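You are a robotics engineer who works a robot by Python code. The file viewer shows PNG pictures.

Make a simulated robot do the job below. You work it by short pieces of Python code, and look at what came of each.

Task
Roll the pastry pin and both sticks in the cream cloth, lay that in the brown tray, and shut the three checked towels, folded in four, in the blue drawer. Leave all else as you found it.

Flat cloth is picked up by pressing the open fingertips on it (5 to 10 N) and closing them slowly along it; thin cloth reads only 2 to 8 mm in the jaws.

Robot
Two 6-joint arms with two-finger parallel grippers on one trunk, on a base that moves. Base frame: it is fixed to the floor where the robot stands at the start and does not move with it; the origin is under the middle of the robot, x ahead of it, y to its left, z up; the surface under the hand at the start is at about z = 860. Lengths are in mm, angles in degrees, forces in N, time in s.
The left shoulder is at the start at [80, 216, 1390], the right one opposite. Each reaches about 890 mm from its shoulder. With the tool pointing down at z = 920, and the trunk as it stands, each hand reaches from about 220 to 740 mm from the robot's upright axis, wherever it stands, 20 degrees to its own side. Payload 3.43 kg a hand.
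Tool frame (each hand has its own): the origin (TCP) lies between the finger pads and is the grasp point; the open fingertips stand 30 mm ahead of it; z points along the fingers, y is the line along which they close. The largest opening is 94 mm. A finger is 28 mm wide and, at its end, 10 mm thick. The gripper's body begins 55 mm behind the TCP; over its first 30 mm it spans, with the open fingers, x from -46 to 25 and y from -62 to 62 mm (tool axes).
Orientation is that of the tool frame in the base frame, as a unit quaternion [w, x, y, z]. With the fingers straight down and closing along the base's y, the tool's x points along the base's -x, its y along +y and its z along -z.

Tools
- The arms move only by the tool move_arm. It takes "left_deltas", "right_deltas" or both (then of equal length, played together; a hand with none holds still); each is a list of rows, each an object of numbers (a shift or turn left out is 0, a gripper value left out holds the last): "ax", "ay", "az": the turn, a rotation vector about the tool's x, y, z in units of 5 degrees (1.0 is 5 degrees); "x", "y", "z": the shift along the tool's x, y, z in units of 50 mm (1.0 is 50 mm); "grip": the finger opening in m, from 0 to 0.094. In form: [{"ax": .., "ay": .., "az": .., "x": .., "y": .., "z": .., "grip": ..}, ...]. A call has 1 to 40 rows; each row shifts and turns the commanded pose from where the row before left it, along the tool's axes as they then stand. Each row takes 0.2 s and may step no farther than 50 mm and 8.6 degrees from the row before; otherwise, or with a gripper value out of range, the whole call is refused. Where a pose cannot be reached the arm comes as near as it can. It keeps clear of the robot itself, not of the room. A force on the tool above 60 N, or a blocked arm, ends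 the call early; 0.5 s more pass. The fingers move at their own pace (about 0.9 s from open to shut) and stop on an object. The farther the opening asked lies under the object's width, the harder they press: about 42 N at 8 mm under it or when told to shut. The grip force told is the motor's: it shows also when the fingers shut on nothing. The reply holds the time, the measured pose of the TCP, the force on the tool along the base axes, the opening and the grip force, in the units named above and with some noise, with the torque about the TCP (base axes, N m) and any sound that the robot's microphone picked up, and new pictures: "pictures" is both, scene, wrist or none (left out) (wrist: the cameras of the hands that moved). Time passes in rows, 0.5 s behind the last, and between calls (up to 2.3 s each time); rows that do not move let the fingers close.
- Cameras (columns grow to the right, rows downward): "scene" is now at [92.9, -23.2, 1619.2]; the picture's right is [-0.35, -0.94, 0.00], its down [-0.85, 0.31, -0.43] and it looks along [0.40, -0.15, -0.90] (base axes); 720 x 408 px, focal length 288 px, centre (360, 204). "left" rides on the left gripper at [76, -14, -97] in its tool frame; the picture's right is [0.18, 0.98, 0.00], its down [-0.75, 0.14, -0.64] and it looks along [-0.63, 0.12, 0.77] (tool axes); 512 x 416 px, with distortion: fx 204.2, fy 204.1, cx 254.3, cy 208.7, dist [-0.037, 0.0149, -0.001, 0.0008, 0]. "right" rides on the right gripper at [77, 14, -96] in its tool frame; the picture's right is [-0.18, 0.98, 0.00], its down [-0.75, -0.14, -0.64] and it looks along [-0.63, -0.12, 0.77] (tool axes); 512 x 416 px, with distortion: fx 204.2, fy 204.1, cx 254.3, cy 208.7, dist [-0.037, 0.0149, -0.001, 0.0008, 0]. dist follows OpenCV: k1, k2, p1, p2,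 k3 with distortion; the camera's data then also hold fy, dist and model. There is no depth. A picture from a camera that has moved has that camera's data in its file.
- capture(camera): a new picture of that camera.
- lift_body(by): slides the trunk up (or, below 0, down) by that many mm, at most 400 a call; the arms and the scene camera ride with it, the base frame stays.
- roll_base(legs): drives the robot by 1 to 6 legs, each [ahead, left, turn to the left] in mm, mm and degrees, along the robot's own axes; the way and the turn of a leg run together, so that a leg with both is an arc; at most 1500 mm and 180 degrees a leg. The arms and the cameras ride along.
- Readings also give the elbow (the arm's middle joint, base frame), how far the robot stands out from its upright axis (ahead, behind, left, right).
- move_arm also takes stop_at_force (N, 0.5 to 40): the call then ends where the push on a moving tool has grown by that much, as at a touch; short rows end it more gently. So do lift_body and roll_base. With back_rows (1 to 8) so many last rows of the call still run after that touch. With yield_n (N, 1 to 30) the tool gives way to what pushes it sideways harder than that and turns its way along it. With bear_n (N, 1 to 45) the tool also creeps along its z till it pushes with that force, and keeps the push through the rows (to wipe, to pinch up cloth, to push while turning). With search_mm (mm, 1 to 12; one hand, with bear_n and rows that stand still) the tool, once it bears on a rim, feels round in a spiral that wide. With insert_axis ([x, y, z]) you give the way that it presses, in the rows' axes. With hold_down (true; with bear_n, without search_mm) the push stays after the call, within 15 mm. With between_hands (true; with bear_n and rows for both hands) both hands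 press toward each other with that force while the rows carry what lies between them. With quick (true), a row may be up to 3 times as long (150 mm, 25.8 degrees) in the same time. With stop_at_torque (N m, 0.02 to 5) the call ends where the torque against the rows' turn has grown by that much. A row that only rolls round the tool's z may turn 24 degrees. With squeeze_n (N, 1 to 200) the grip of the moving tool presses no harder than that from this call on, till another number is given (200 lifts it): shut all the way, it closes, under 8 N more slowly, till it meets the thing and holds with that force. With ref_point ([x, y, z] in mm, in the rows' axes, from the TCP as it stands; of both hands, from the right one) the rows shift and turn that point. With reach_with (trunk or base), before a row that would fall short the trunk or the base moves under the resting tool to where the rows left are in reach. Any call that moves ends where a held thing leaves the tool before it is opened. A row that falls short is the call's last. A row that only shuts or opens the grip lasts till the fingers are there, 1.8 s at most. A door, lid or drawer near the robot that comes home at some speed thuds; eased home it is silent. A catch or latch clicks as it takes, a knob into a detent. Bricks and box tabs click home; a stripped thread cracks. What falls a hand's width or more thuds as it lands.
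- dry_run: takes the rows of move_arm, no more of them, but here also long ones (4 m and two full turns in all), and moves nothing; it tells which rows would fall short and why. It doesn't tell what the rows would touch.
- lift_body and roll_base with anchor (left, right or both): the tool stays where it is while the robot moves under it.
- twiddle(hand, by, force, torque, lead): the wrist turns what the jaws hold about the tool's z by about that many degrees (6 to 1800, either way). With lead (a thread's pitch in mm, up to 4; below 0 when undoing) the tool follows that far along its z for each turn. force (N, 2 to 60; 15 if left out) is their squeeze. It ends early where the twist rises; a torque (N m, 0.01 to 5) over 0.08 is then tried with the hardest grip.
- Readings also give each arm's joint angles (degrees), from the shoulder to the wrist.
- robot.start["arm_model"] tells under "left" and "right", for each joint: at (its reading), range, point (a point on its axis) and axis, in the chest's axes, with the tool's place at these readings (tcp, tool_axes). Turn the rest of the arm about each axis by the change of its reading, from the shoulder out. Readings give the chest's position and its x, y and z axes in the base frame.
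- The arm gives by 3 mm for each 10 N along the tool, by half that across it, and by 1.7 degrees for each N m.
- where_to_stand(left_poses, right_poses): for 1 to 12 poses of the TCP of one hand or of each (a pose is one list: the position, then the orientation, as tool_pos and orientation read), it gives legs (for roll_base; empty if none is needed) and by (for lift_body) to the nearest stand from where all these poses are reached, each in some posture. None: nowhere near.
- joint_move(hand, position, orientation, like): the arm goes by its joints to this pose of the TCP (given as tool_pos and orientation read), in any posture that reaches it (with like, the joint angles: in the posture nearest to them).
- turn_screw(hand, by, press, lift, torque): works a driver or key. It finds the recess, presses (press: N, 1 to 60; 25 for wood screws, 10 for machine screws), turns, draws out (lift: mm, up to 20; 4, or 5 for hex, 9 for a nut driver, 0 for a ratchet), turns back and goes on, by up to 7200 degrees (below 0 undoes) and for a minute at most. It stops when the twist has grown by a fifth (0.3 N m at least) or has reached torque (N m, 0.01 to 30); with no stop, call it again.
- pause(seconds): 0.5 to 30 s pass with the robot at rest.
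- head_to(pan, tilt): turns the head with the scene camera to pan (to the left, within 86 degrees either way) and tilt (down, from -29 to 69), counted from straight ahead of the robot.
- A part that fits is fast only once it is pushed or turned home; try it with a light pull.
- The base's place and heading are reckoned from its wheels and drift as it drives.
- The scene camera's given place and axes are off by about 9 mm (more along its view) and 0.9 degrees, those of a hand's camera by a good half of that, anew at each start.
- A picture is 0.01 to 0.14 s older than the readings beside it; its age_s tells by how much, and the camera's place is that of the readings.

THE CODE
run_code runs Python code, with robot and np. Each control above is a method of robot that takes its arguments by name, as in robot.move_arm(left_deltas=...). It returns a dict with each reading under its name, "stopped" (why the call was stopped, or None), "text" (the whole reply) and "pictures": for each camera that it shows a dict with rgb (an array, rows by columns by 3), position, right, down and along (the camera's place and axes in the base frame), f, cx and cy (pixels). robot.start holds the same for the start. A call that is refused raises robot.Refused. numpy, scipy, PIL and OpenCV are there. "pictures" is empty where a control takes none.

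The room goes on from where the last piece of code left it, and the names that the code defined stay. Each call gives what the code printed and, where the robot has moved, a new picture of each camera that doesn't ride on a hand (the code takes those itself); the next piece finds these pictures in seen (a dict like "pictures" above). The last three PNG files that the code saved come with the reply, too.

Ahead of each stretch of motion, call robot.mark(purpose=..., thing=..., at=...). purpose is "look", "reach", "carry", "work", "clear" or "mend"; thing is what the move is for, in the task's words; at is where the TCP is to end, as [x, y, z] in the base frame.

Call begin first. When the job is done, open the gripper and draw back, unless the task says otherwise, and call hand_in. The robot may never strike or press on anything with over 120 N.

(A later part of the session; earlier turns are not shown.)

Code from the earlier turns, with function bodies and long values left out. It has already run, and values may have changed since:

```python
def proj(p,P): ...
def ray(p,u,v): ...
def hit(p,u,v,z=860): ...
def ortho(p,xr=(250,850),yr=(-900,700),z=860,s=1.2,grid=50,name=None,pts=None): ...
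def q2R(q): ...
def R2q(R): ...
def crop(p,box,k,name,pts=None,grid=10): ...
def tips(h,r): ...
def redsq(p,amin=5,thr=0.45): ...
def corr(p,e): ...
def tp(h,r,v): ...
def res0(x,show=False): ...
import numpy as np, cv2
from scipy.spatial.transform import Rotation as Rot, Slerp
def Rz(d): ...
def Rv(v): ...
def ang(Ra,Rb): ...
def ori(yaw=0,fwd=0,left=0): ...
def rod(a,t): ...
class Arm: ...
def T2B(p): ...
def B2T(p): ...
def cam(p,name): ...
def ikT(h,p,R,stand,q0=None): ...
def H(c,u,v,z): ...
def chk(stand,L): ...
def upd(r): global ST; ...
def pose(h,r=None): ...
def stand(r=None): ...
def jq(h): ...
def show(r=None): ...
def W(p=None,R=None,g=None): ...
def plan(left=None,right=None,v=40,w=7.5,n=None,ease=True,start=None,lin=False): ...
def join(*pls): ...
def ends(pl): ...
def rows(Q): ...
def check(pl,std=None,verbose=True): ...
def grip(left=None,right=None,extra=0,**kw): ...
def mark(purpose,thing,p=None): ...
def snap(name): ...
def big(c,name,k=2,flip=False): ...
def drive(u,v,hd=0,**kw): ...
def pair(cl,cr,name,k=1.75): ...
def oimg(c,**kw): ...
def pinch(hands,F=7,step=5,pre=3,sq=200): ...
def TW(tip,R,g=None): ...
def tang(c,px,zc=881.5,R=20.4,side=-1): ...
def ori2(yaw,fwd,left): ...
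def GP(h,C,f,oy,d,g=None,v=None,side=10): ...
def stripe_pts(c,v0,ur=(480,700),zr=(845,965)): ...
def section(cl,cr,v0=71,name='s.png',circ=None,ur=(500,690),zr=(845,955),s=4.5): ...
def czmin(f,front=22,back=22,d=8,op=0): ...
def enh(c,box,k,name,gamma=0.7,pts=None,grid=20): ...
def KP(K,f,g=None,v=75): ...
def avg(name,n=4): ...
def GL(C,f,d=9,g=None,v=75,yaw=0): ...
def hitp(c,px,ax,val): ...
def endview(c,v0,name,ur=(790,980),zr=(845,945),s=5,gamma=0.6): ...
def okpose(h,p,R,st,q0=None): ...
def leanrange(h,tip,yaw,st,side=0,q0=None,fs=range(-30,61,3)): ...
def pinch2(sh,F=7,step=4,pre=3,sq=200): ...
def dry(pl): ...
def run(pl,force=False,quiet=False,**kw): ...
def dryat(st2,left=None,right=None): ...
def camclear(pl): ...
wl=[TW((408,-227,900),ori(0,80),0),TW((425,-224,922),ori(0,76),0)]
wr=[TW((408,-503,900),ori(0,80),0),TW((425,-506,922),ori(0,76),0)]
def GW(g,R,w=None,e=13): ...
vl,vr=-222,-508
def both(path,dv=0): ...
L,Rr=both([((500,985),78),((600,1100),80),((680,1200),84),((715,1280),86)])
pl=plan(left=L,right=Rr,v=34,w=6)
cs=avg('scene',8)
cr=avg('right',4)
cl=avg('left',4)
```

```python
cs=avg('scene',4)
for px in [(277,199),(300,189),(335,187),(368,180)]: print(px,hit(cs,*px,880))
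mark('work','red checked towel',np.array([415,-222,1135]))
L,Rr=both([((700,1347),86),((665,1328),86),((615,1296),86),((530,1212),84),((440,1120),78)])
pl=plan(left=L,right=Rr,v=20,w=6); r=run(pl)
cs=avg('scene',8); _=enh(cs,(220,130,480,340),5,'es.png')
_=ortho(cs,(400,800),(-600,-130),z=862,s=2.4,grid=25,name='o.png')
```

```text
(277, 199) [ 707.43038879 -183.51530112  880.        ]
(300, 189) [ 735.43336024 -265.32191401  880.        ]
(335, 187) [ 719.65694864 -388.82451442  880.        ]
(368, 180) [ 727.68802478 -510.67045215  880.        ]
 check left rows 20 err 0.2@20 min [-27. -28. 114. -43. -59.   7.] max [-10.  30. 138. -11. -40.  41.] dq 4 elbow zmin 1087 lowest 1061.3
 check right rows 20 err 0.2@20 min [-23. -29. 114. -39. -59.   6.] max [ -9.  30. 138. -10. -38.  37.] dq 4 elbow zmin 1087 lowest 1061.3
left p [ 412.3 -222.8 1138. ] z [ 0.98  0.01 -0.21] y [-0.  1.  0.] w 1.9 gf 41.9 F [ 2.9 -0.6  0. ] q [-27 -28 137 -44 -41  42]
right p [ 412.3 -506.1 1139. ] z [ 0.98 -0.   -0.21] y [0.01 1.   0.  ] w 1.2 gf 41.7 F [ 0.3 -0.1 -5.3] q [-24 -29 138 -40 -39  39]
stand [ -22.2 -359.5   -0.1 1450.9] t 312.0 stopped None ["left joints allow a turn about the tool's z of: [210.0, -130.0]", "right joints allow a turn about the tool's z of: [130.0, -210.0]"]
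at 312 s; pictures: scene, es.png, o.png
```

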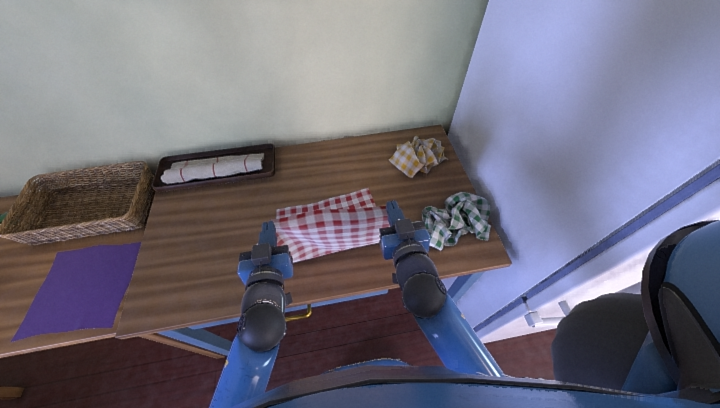

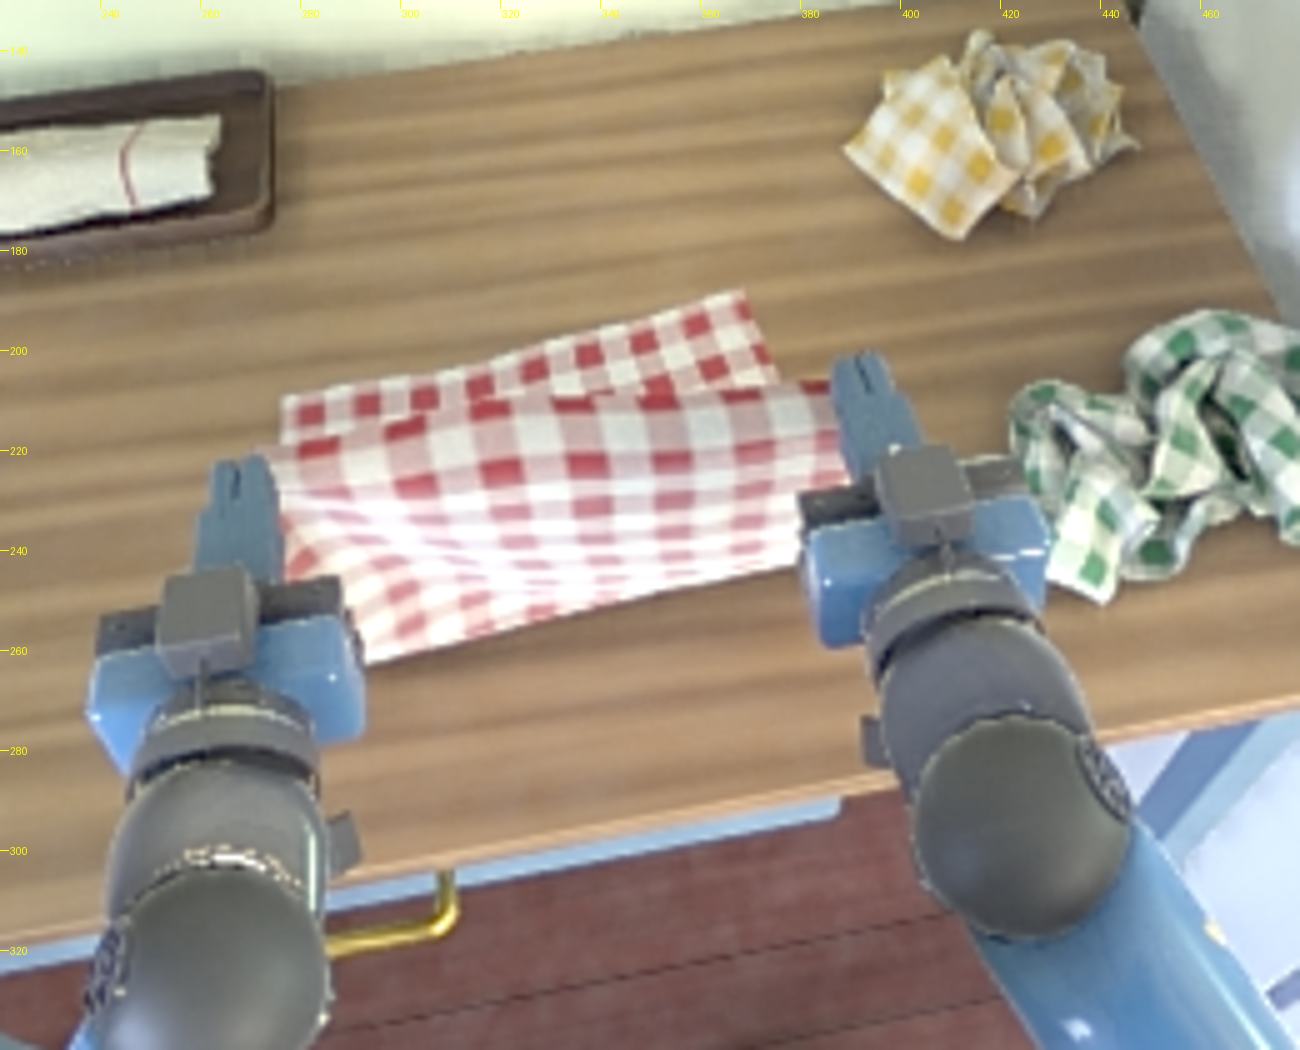

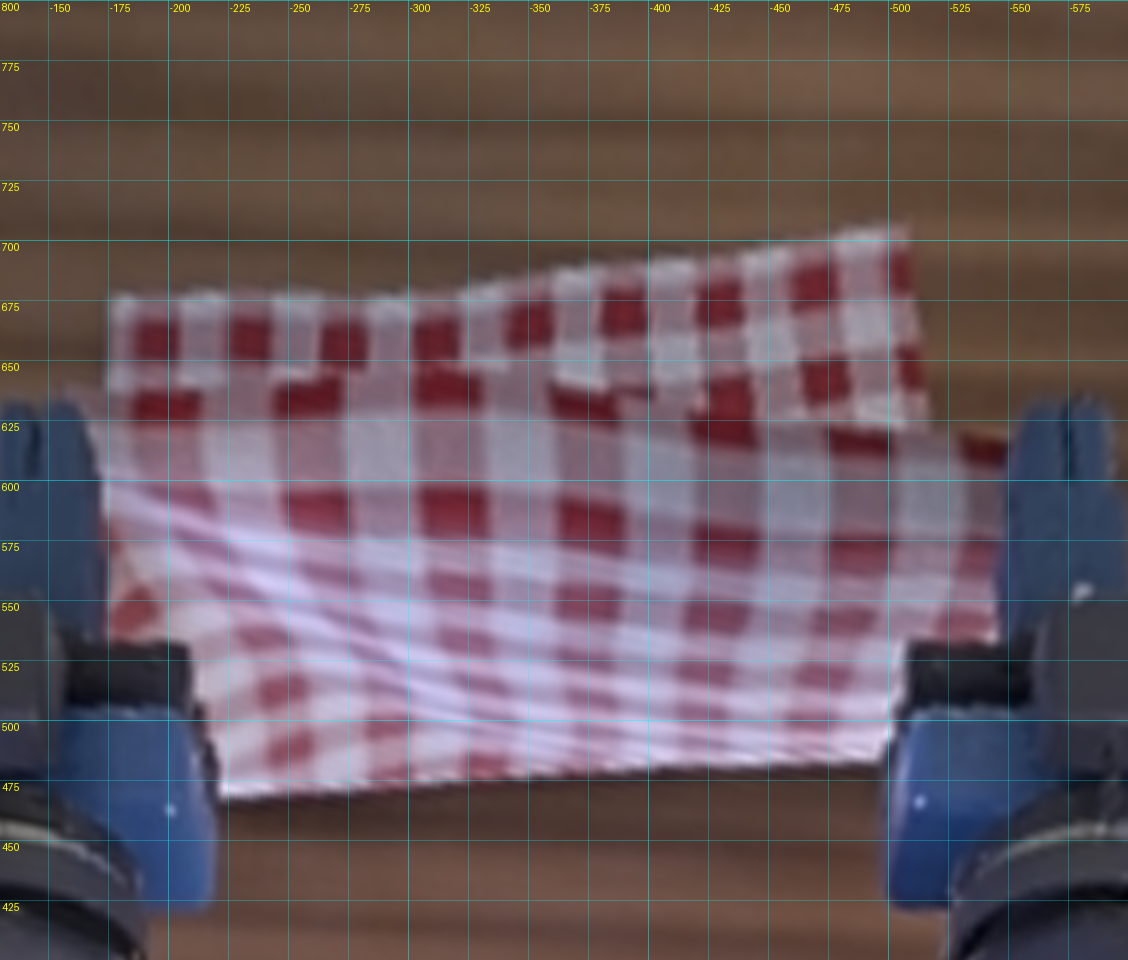

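```python
def sfold_back(cL,cR,Lg,half,inset,leans=(78,66,50,33,17),hend=3,back=21,hold=16):
    """cL,cR: free-edge corners (u,v); Lg grip length; returns waypoint lists apex->end"""
    cL=np.array(cL,float); cR=np.array(cR,float); e=(cL-cR)/np.linalg.norm(cL-cR); d=np.array([e[1],-e[0]])
    yaw=np.degrees(np.arctan2(d[1],d[0])); mid=(cL+cR)/2
    out=[]
    for sg in (1,-1):
        b=mid+sg*e*inset; ws=[]
        H=half-back
        for k,f in zip((0,0.25,0.5,0.75,1),leans):
            h=H*(1-k)+hend*k; q=b-d*(back+H*(1-k))
            ws.append(GW((q[0],q[1],861+h+(14*(1-k))),Rot.from_euler('z',yaw,degrees=True).as_matrix()@ori(0,f),0))
        out.append(ws)
    return out[0],out[1],yaw,d
L,Rr,yaw,d=sfold_back((677,-176),(706,-508),480,248,142,hend=8)
print(yaw); 
for w in L+Rr: print(np.round(w[0]+w[1][:,2]*30+w[1][:,0]*13))
mark('work','red checked towel',L[-1][0])
pl=plan(left=L,right=Rr,v=22,w=6); r=run(pl)
cs=avg('scene',8); _=enh(cs,(220,130,480,340),5,'es.png')
cr=avg('right',4); cl=avg('left',4); pair(cl,cr,'p.png')
_=ortho(cs,(400,800),(-600,-130),z=862,s=2.4,grid=25,name='o.png')
```

```text
4.99208116609164
[ 432. -222. 1102.]
[ 489. -217. 1044.]
[ 545. -212.  986.]
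[ 602. -207.  927.]
[ 658. -202.  869.]
[ 457. -505. 1102.]
[ 513. -500. 1044.]
[ 570. -495.  986.]
[ 626. -490.  927.]
[ 683. -485.  869.]
 check left rows 19 err 0.1@18 min [-33. -28.  48. -56. -70.  13.] max [ -6.  35. 137.  -4. -41.  55.] dq 10 elbow zmin 1087 lowest 869.0
 check right rows 19 err 0.2@18 min [-24. -29.  30. -40. -67.   4.] max [ -9.  44. 138.  -1. -30.  39.] dq 13 elbow zmin 1087 lowest 869.0
left p [ 663.3 -201.7  902. ] z [ 0.29  0.02 -0.96] y [-0.09  1.   -0.  ] w 1.9 gf 42.2 F [ 0.8 -3.   0. ] q [ -6  35  48  -3 -66  12]
right p [ 687.7 -486.6  901.8] z [ 0.29  0.02 -0.96] y [-0.08  1.   -0.  ] w 1.2 gf 42.2 F [ 1.4  4.8 -2.1] q [ -8  44  31  -1 -58   4]
stand [ -21.6 -359.4   -0.1 1450.9] t 316.7 stopped None ["left joints allow a turn about the tool's z of: [180.0, -160.0]", "right joints allow a turn about the tool's z of: [160.0, -170.0]"]
at 317 s; pictures: scene, es.png, p.png, o.png
```

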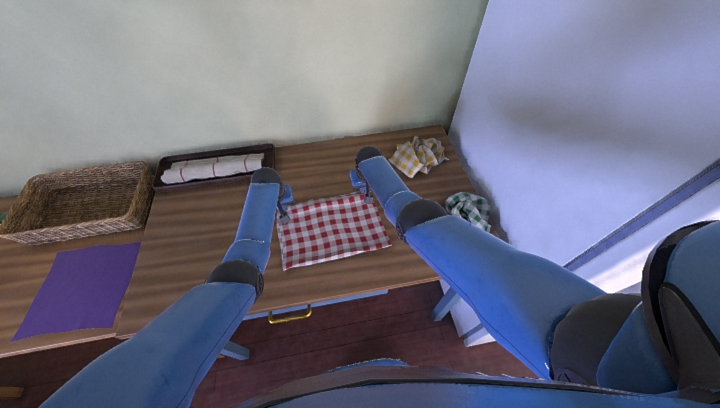

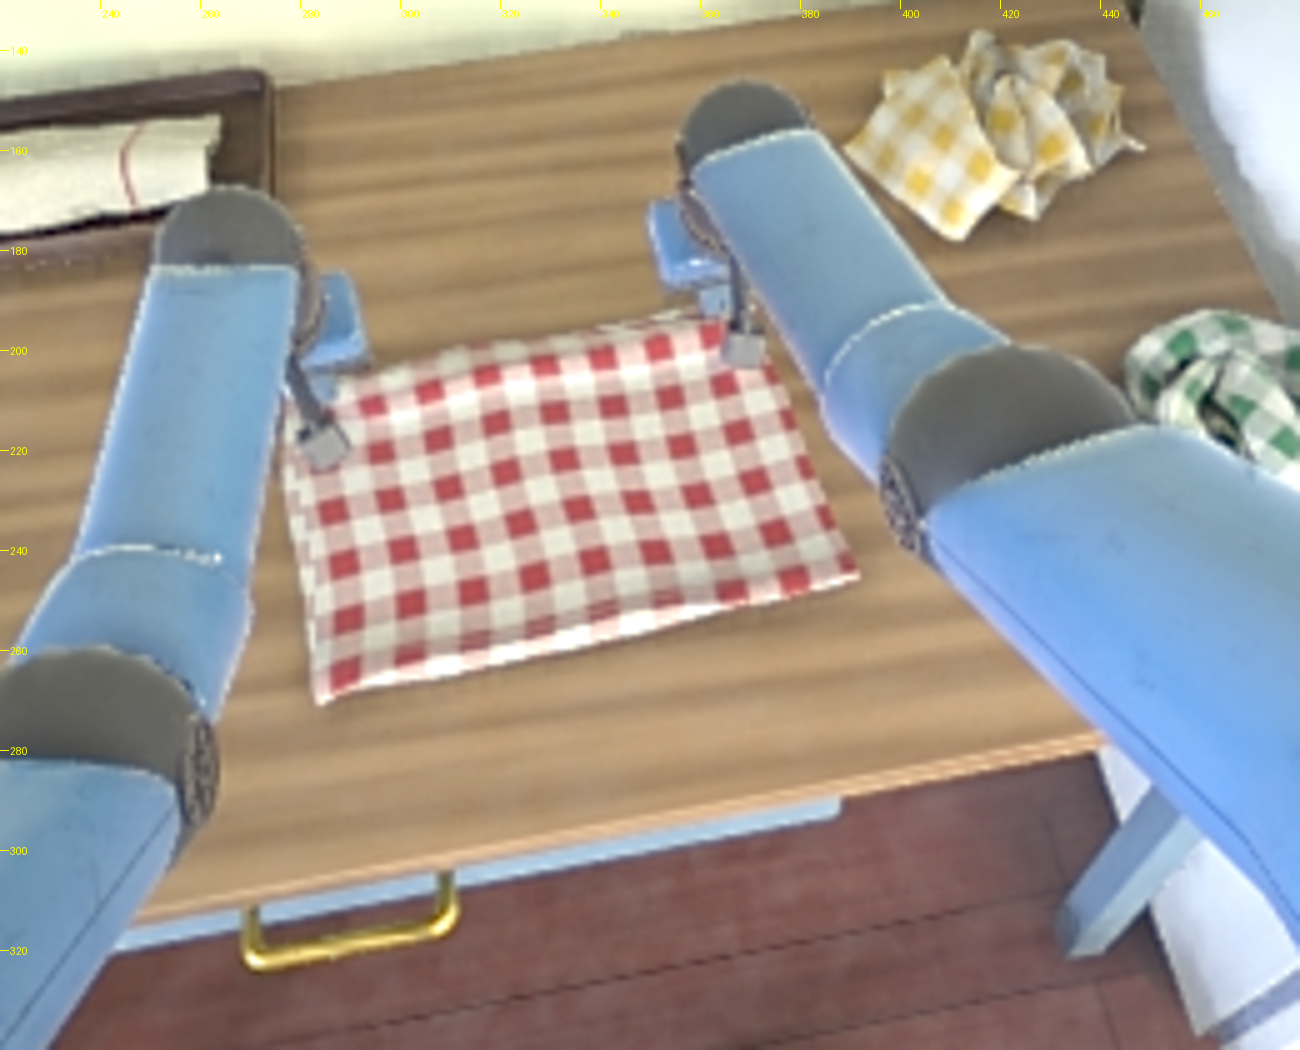

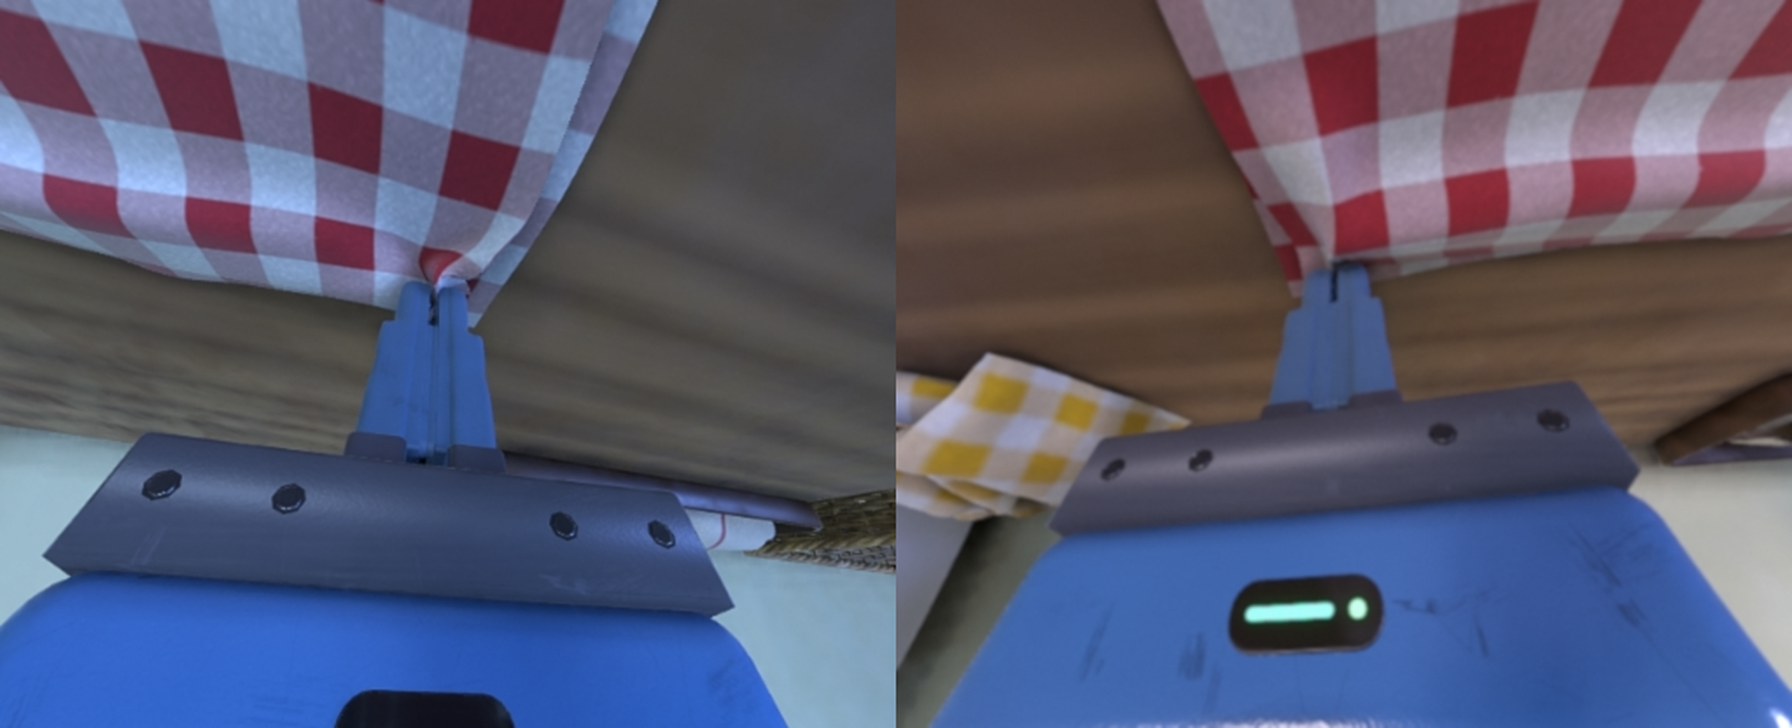

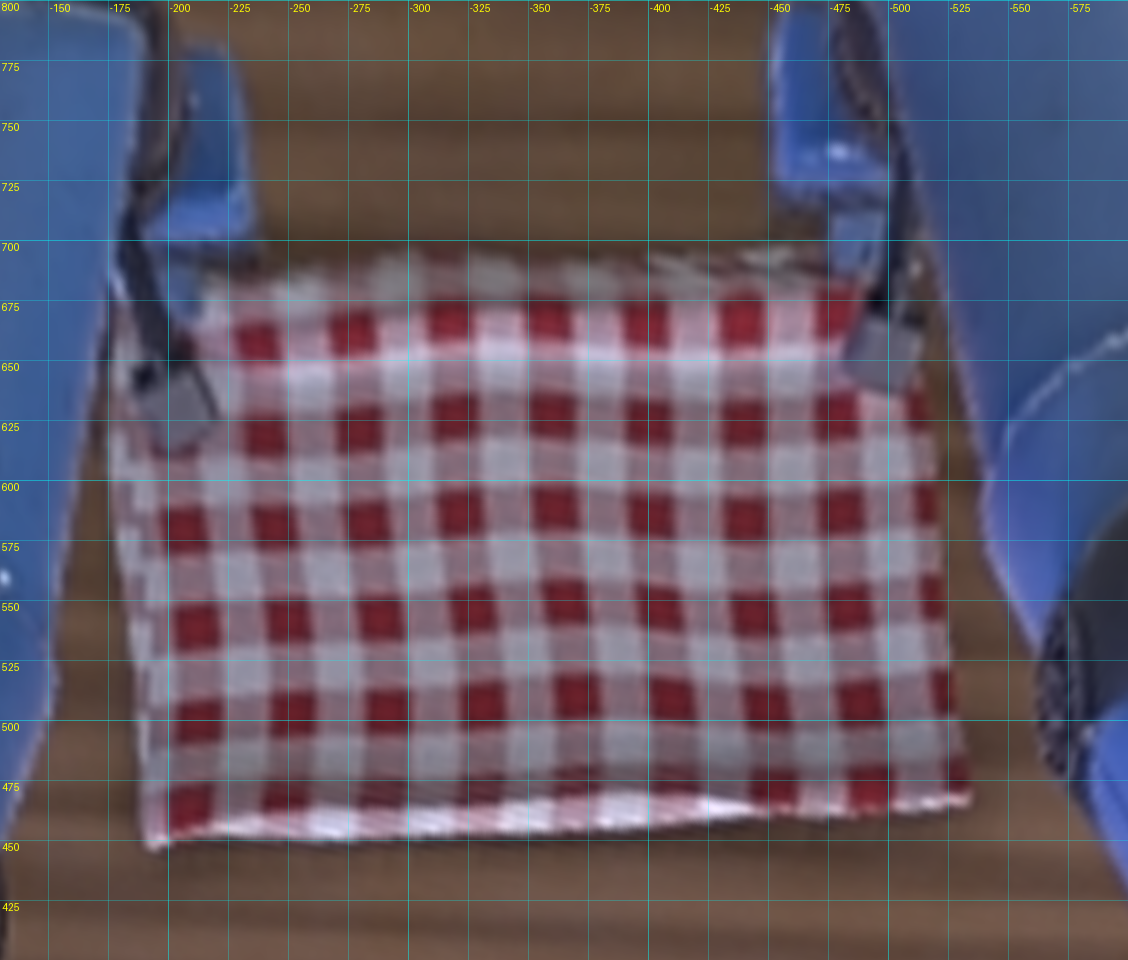

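```python
def rel(h,dp,g=None,R=None):
    p,R0_=pose(h)[:2]; return W(p+np.array(dp,float),R0_ if R is None else R,g)
mark('clear','red checked towel',pose('left')[0]+np.array([0,12,40]))
L=[rel('left',(3,-2,-4),0),rel('left',(3,4,-3),16),rel('left',(3,12,-1),34),rel('left',(3,13,4),36),rel('left',(-4,13,40),36)]
Rr=[rel('right',(3,2,-4),0),rel('right',(3,-4,-3),16),rel('right',(3,-12,-1),34),rel('right',(3,-13,4),36),rel('right',(-4,-13,40),36)]
pl=plan(left=L,right=Rr,v=8); r=run(pl)
cs=avg('scene',8)
cr=avg('right',4); cl=avg('left',4); pair(cl,cr,'p.png')
_=ortho(cs,(400,800),(-600,-130),z=862,s=2.4,grid=25,name='o.png')
```

```text
check left rows 10 err 0.2@1 min [ -7.  32.  45.  -3. -75.  11.] max [ -5.  36.  60.  -3. -65.  13.] dq 2 elbow zmin 1165 lowest 866.0
 check right rows 10 err 0.2@4 min [ -9.  39.  25.  -1. -70.   3.] max [ -7.  47.  48.  -1. -55.   4.] dq 5 elbow zmin 1191 lowest 865.8
left p [ 658.8 -188.3  941.9] z [ 0.29  0.02 -0.96] y [-0.09  1.   -0.  ] w 35.5 gf 0.2 F [ 0.8 -1.1 -2.6] q [ -5  32  60  -3 -76  11]
right p [ 683.5 -499.1  941. ] z [ 0.3   0.02 -0.96] y [-0.08  1.   -0.01] w 35.3 gf 0.1 F [ 0.4  1.2 -3.7] q [ -7  38  48  -1 -70   3]
stand [ -21.9 -359.5   -0.1 1450.9] t 319.2 stopped None ["left joints allow a turn about the tool's z of: [180.0, -160.0]", "right joints allow a turn about the tool's z of: [170.0, -170.0]"]
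at 319 s; pictures: scene, p.png, o.png
```

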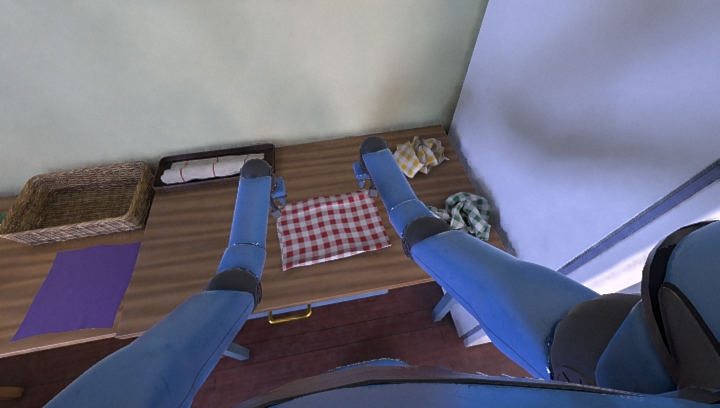

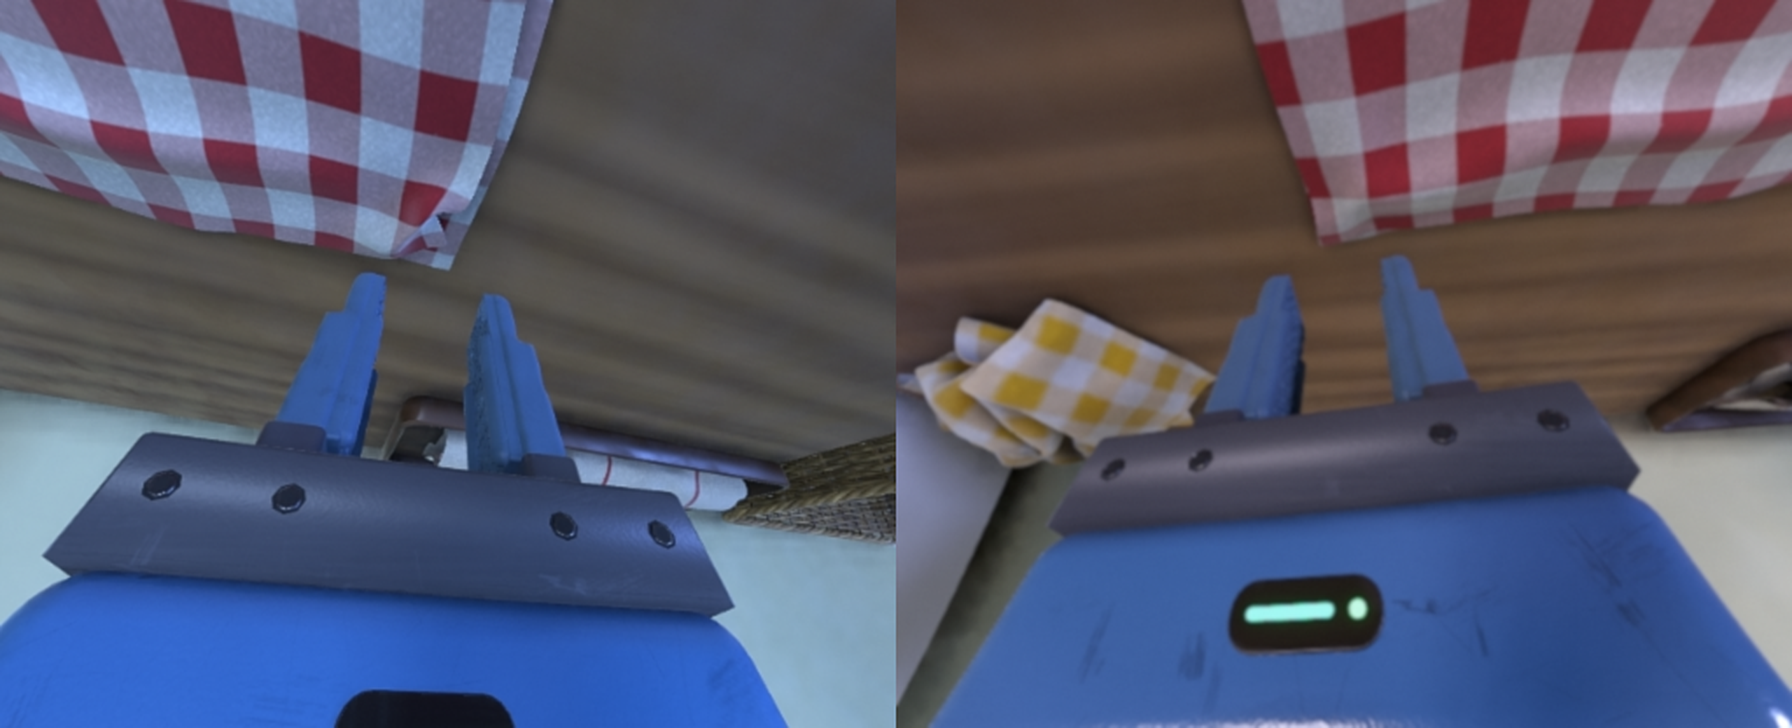

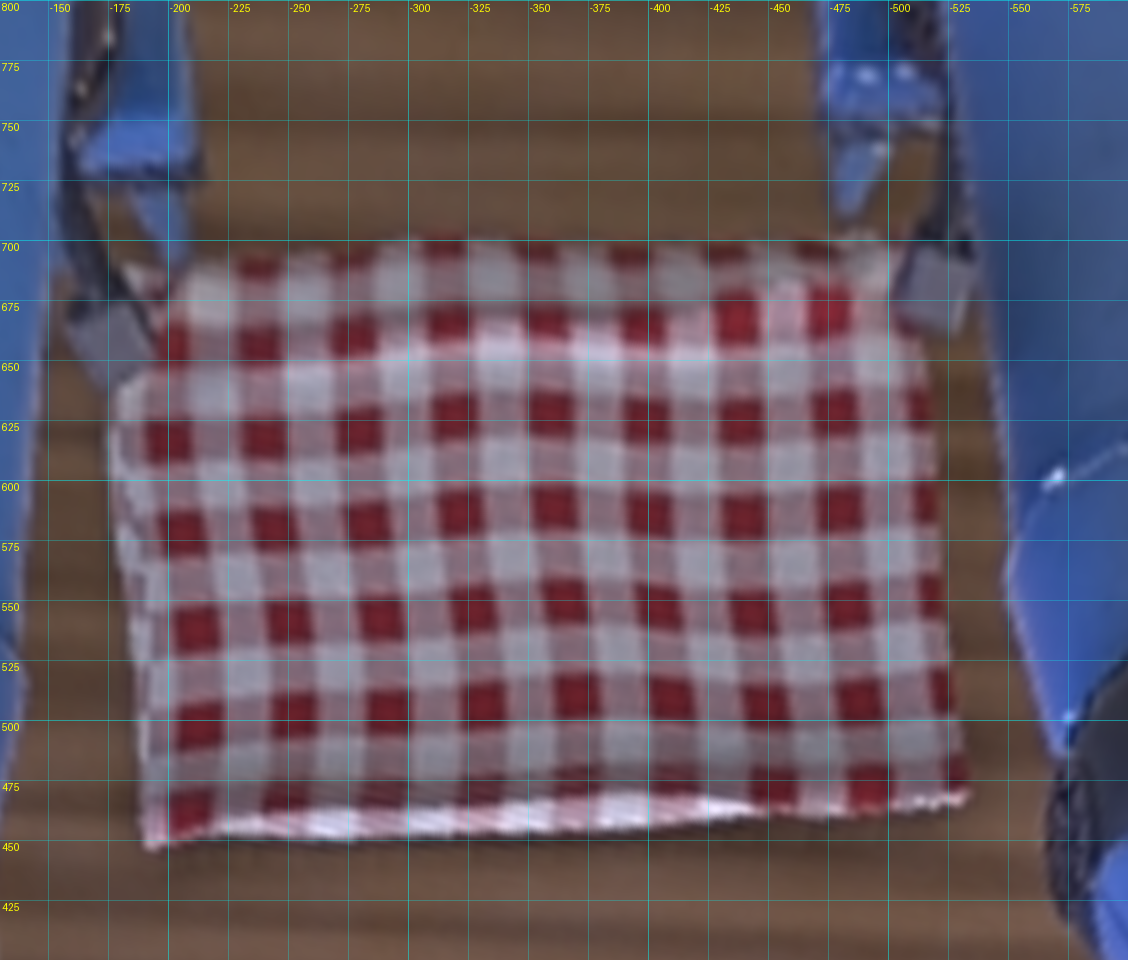

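```python
c=avg('scene',6); big(c,'s.png')
_=ortho(c,(300,1000),(-900,300),z=862,s=1.2,name='o.png')
show(); print(stand())
```

```text
left p [ 658.8 -188.3  941.9] z [ 0.29  0.02 -0.96] y [-0.09  1.   -0.  ] w 35.5 gf 0.2 F [ 0.8 -1.1 -2.6] q [ -5  32  60  -3 -76  11]
right p [ 683.5 -499.1  941. ] z [ 0.3   0.02 -0.96] y [-0.08  1.   -0.01] w 35.3 gf 0.1 F [ 0.4  1.2 -3.7] q [ -7  38  48  -1 -70   3]
stand [ -21.9 -359.5   -0.1 1450.9] t 319.2 stopped None ["left joints allow a turn about the tool's z of: [180.0, -160.0]", "right joints allow a turn about the tool's z of: [170.0, -170.0]"]
(np.float64(-21.863113327816396), np.float64(-359.4781415825099), np.float64(-0.12824508222307854), np.float64(1450.8999999999999))
at 319 s; pictures: s.png, o.png
```

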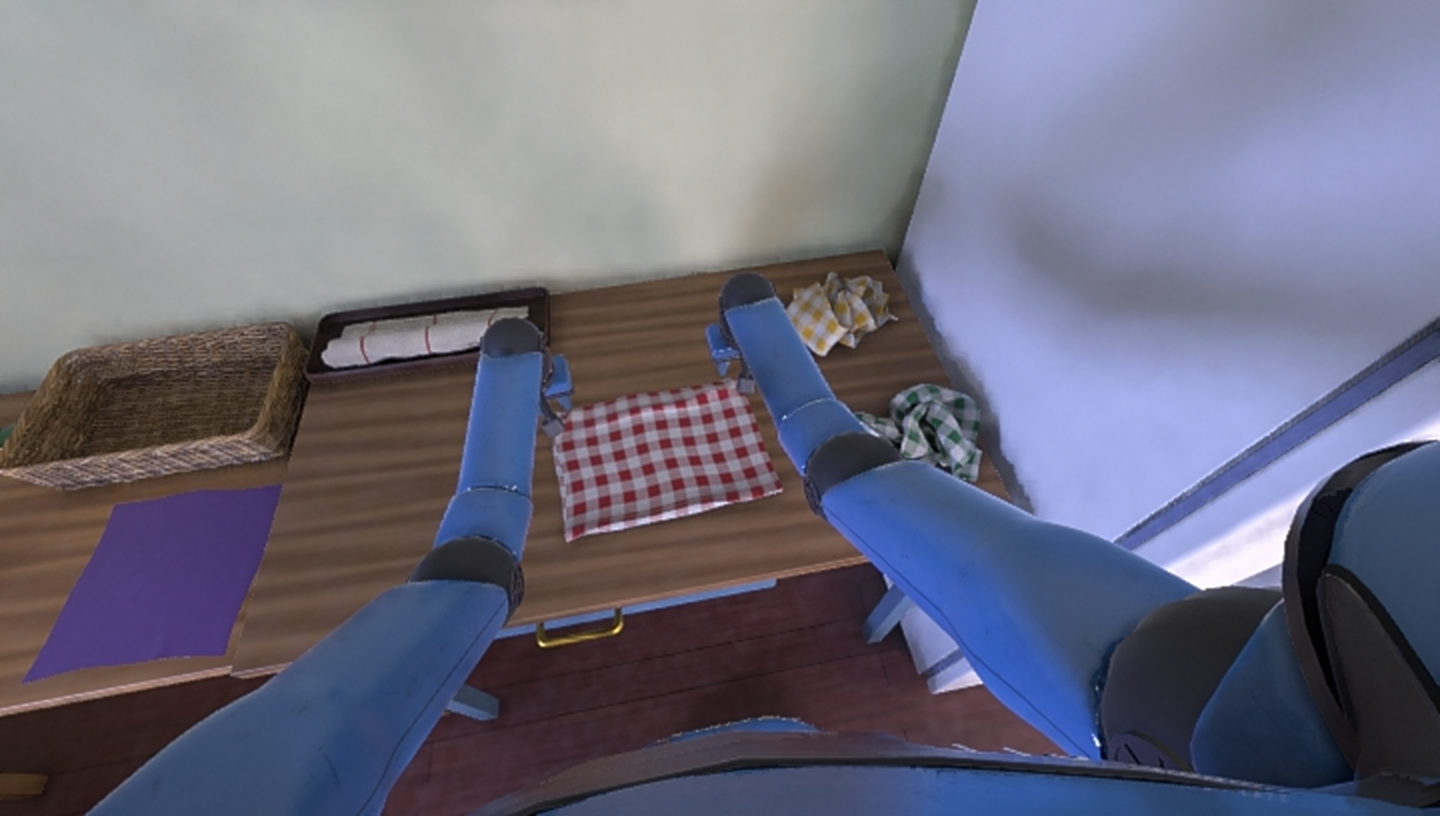

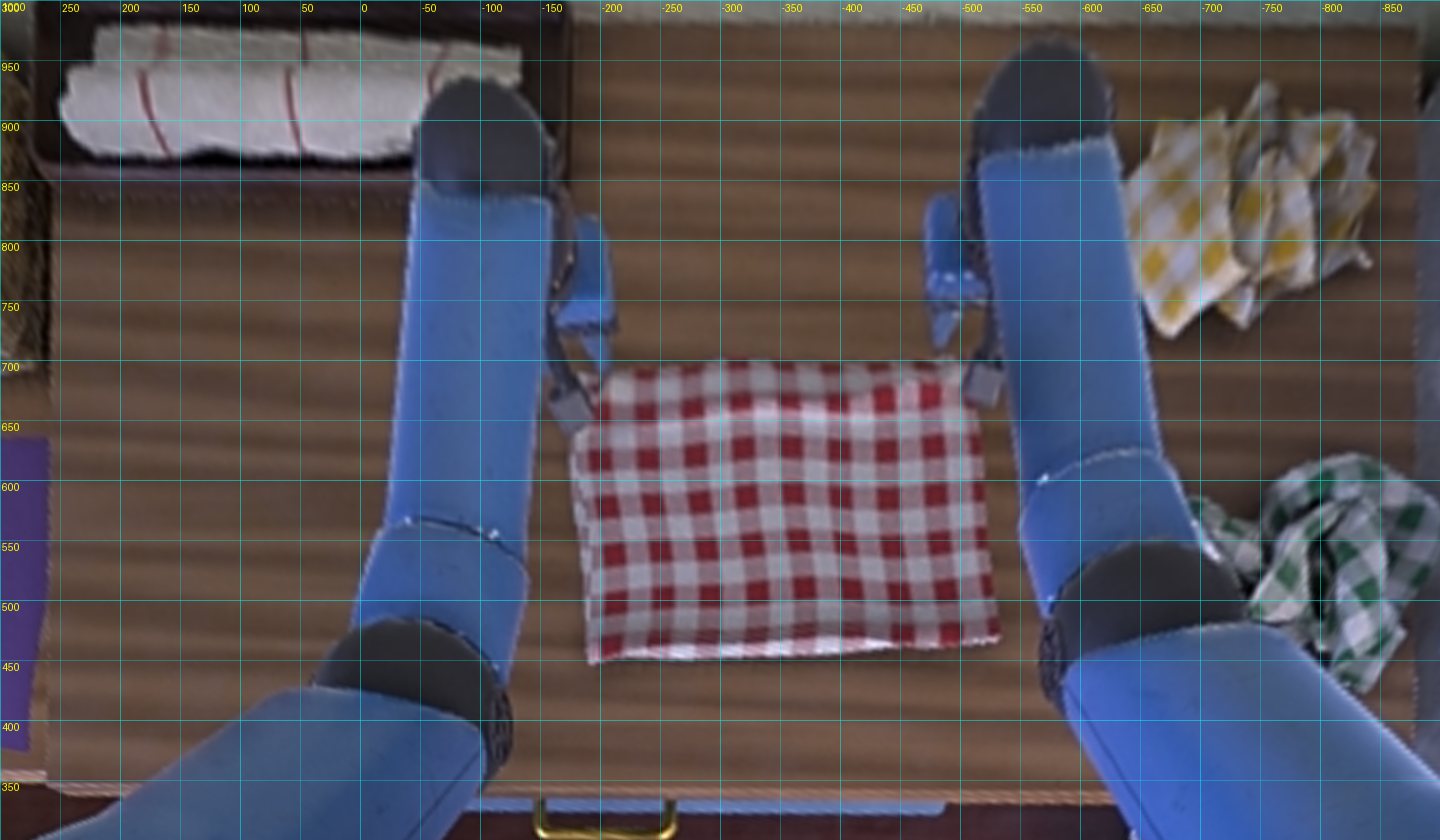

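```python
cr=avg('right',4); cl=avg('left',4)
_=ortho(cr,(560,740),(-600,-400),z=863,s=5,grid=20,name='o1.png')
_=ortho(c,(420,740),(-600,-400),z=863,s=3,grid=20,name='o2.png')
pair(cl,cr,'p.png')
for st in [(115,-400,0,1450),(90,-400,0,1400),(60,-400,0,1380),(115,-360,0,1450),(100,-360,-10,1420)]:
    Rg=ori(-96,0)
    print(st, dryat(st,left=[TW((680,-498,930),Rg),TW((680,-498,862),Rg)],right=[TW((485,-519,930),Rg),TW((485,-519,862),Rg)]))
```

```text
(115, -400, 0, 1450) every row is in reach
(90, -400, 0, 1400) right hand would fall short: row 1 (row 1: joint 5 at its end (1 is at the shoulder); short by 50.0 mm and 15.0 degrees; another posture of the arm reaches the last pose; with reach_with the robot looks for a place from which the rows are in reach)
(60, -400, 0, 1380) right hand would fall short: row 1, 2 (row 1: joint 5 at its end (1 is at the shoulder); short by 59.0 mm and 20.0 degrees; another posture of the arm reaches the last pose; with reach_with the robot looks for a place from which the rows are in reach)
(115, -360, 0, 1450) left hand would fall short: row 2 (row 2: the arm is stretched; short by 23.0 mm and 0.0 degrees; no clear posture reaches the last pose from here; it does with the base 71.0 mm ahead and -71.0 to the left; it does with the tool turned by [-20.0, -22.0, 0.0] degrees about the base axes; with reach_with the robot looks for a place from which the rows are in reach)
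(100, -360, -10, 1420) right hand would fall short: row 1 (row 1: joint 5 at its end (1 is at the shoulder); short by 10.0 mm and 3.0 degrees; another posture of the arm reaches the last pose; with reach_with the robot looks for a place from which the rows are in reach)
at 319 s; pictures: scene, o1.png, o2.png, p.png
```

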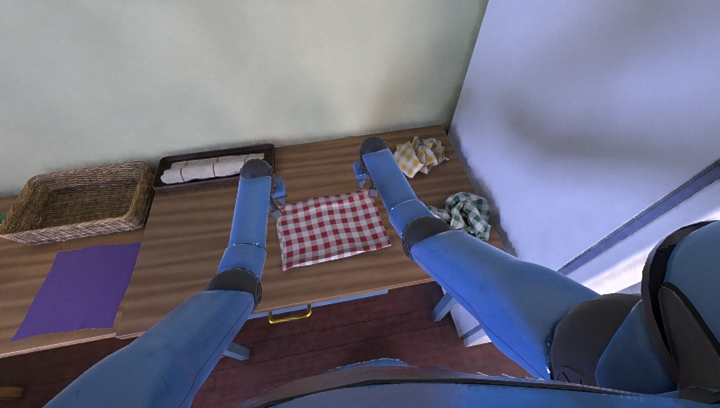

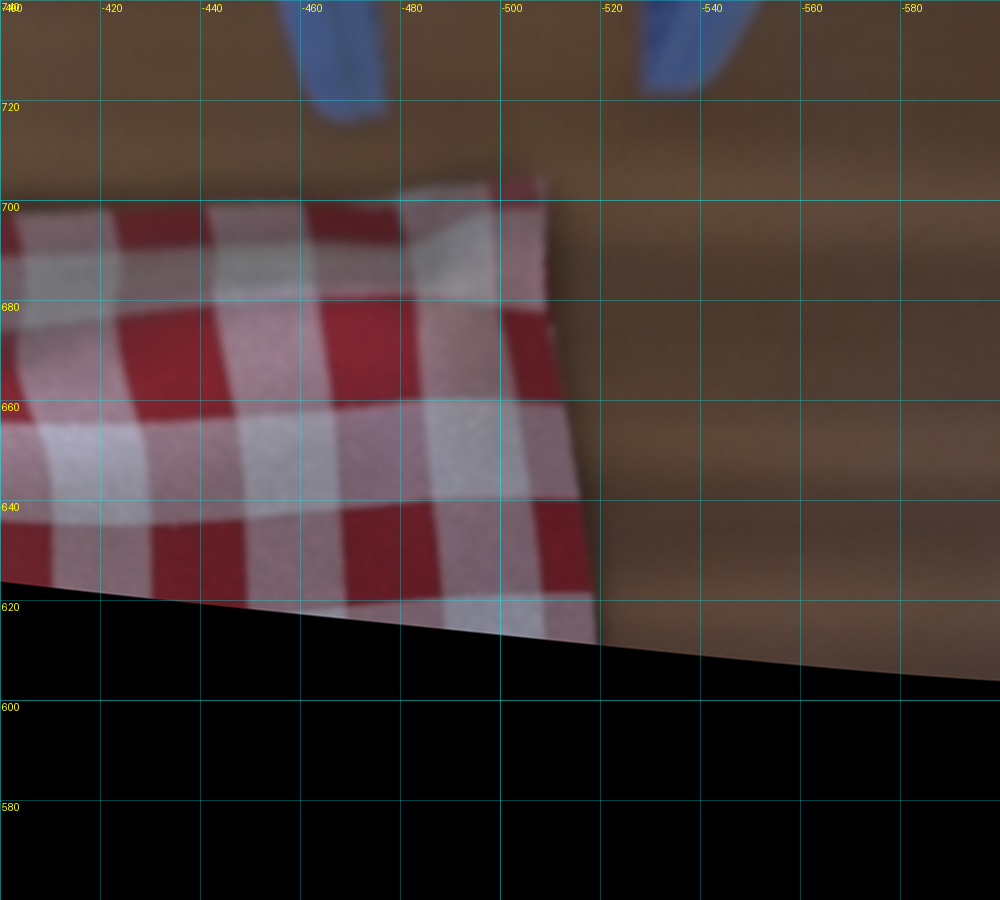

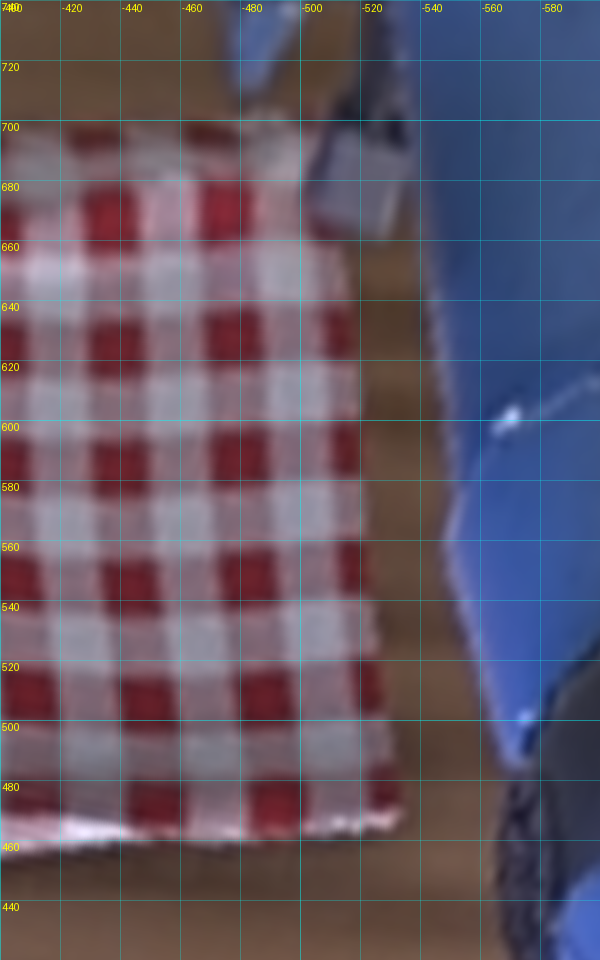

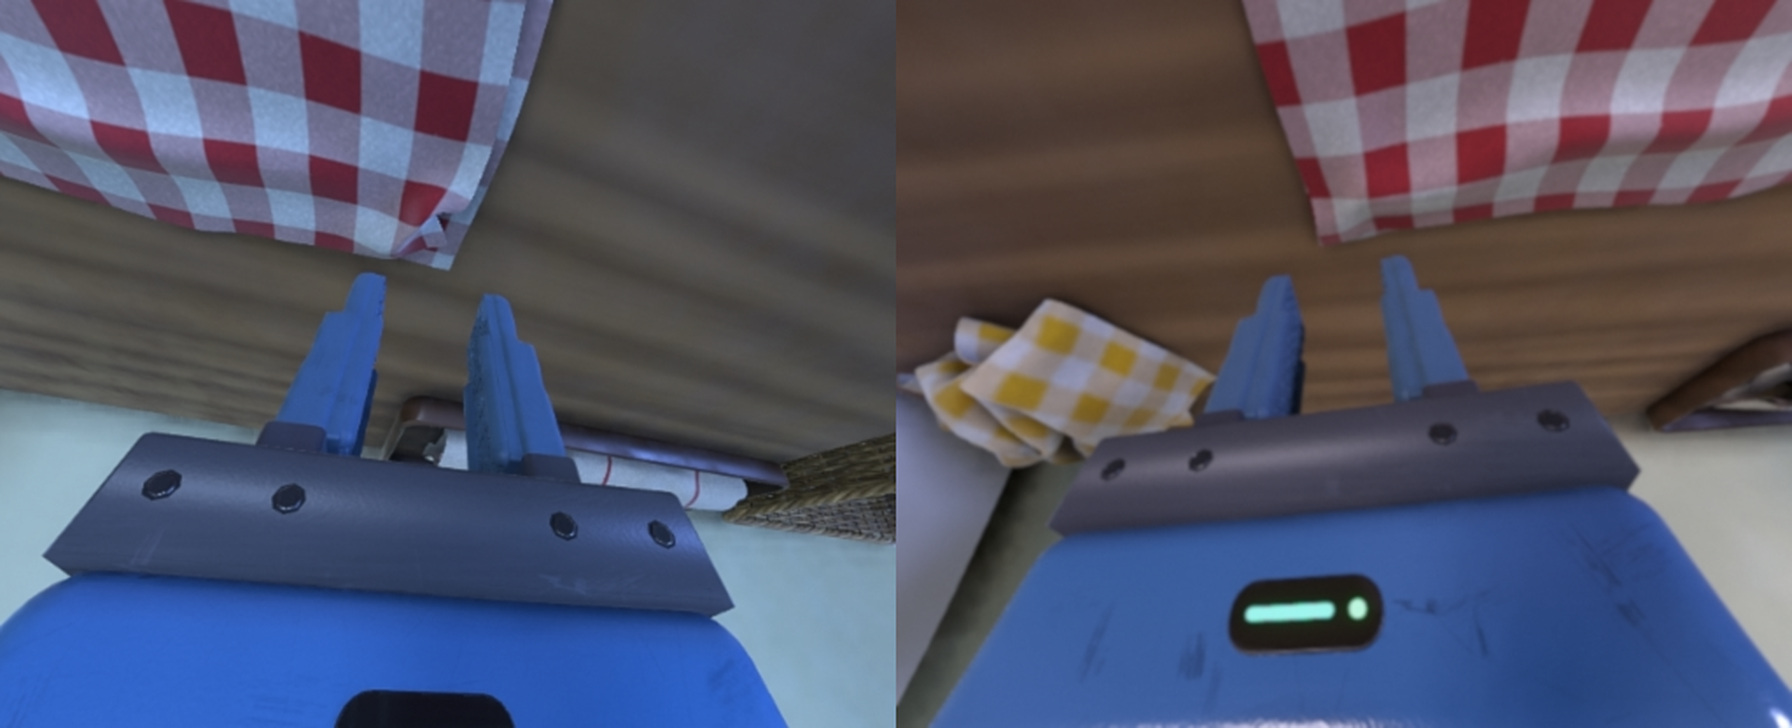

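```python
st2=(115,-400,0,1450); st=stand()
off=np.array([st[0]-st2[0],st[1]-st2[1],0])
Rg=ori(-84,0)
tL=np.array([681,-500,925.]); tR=np.array([484,-524,925.])
pl=plan(left=[TW(tL+off,Rg,32)],right=[TW(tR+off,Rg,32)])
print(len(pl['left'])); d=dry(pl)
# test the lift-and-turn path from that stand
def liftturn(mid0,mid1,psi0,sep0,sep1,f1,ss=(0.15,0.35,0.55,0.78,1.0),zp=1.0,pp=1.0,fp=1.0):
    L=[];Rr=[]
    for s in ss:
        k=np.clip((s-0.1)/0.9,0,1)
        psi=psi0*(1-k**pp); f=f1*s**fp
        m=np.array(mid0,float)+(np.array(mid1,float)-mid0)*np.array([s,s,s**zp])
        RZ=Rot.from_euler('z',psi,degrees=True).as_matrix(); e=RZ@[0,1,0]; R=RZ@ori(0,f)
        sep=sep0+(sep1-sep0)*min(1,s/0.35)
        L.append(GW(m+e*sep/2,R,0)); Rr.append(GW(m-e*sep/2,R,0))
    return L,Rr
L,Rr=liftturn(np.array([583,-499,863.]),(690,-400,1215),-84,170,188,78)
print(dryat(st2,left=[TW((681,-500,862),Rg)]+L,right=[TW((484,-524,862),Rg)]+Rr))
```

```text
15
DRY: every row is in reach
every row is in reach
at 319 s; pictures: scene
```

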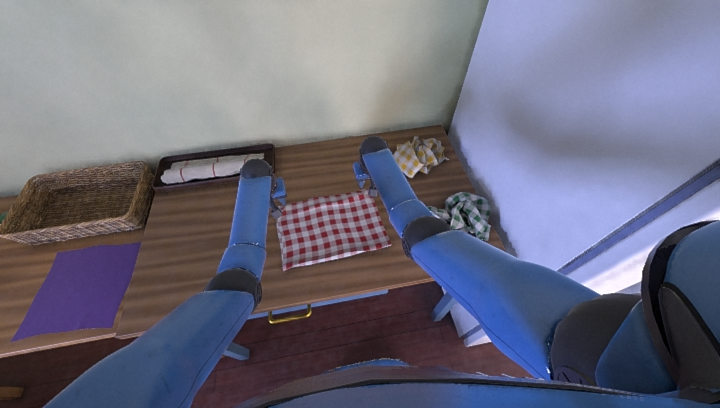

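```python
mark('reach','red checked towel',(583,-512,892))
r=run(pl); drive(115,-400,0); show()
cr=avg('right',3); cl=avg('left',3)
_=ortho(cl,(600,760),(-580,-420),z=863,s=5,grid=20,name='o1.png')
_=ortho(cr,(410,570),(-600,-440),z=863,s=5,grid=20,name='o2.png')
pair(cl,cr,'p.png')
```

```text
check left rows 14 err 0.1@1 min [-33.  31.  50.  -3. -90. -51.] max [ -5.  40.  64.   0. -75.  11.] dq 5 elbow zmin 1158 lowest 909.4
 check right rows 14 err 0.2@14 min [ -18.   -7.   48.   -5. -110.    3.] max [ -7.  39. 117.  -0. -70. 102.] dq 8 elbow zmin 1087 lowest 908.3
left p [ 544.5 -460.   954.6] z [ 0.01 -0.   -1.  ] y [0.99 0.11 0.01] w 32.6 gf 0.1 F [ 0.4 -1.3 -0.7] q [-33  40  50   0 -90 -51]
right p [ 347.  -485.5  956. ] z [ 0.    0.01 -1.  ] y [0.99 0.1  0.  ] w 32.4 gf 0.1 F [ 1.5  1.4 -1.1] q [ -17   -7  117    0 -110  101]
stand [ -22.  -359.8   -0.1 1450.9] t 322.4 stopped None ["left joints allow a turn about the tool's z of: [120.0, -220.0]", "right joints allow a turn about the tool's z of: [70.0, -270.0]"]
left p [ 682.1 -496.9  953.7] z [ 0.01  0.   -1.  ] y [0.99 0.12 0.01] w 32.6 gf 0.1 F [ 1.2 -1.9  0.4] q [-33  40  50   0 -90 -50]
right p [ 485.5 -523.7  955.5] z [-0.    0.01 -1.  ] y [ 0.99  0.11 -0.  ] w 32.4 gf 0.0 F [ 1.2  1.4 -1.3] q [ -17   -7  117    0 -110  101]
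stand [ 116.1 -399.8    0.1 1450.9] t 324.8 stopped None []
left p [ 682.1 -496.9  953.7] z [ 0.01  0.   -1.  ] y [0.99 0.12 0.01] w 32.6 gf 0.1 F [ 1.2 -1.9  0.4] q [-33  40  50   0 -90 -50]
right p [ 485.5 -523.7  955.5] z [-0.    0.01 -1.  ] y [ 0.99  0.11 -0.  ] w 32.4 gf 0.0 F [ 1.2  1.4 -1.3] q [ -17   -7  117    0 -110  101]
stand [ 116.1 -399.8    0.1 1450.9] t 324.8 stopped None []
at 325 s; pictures: scene, o1.png, o2.png, p.png
```

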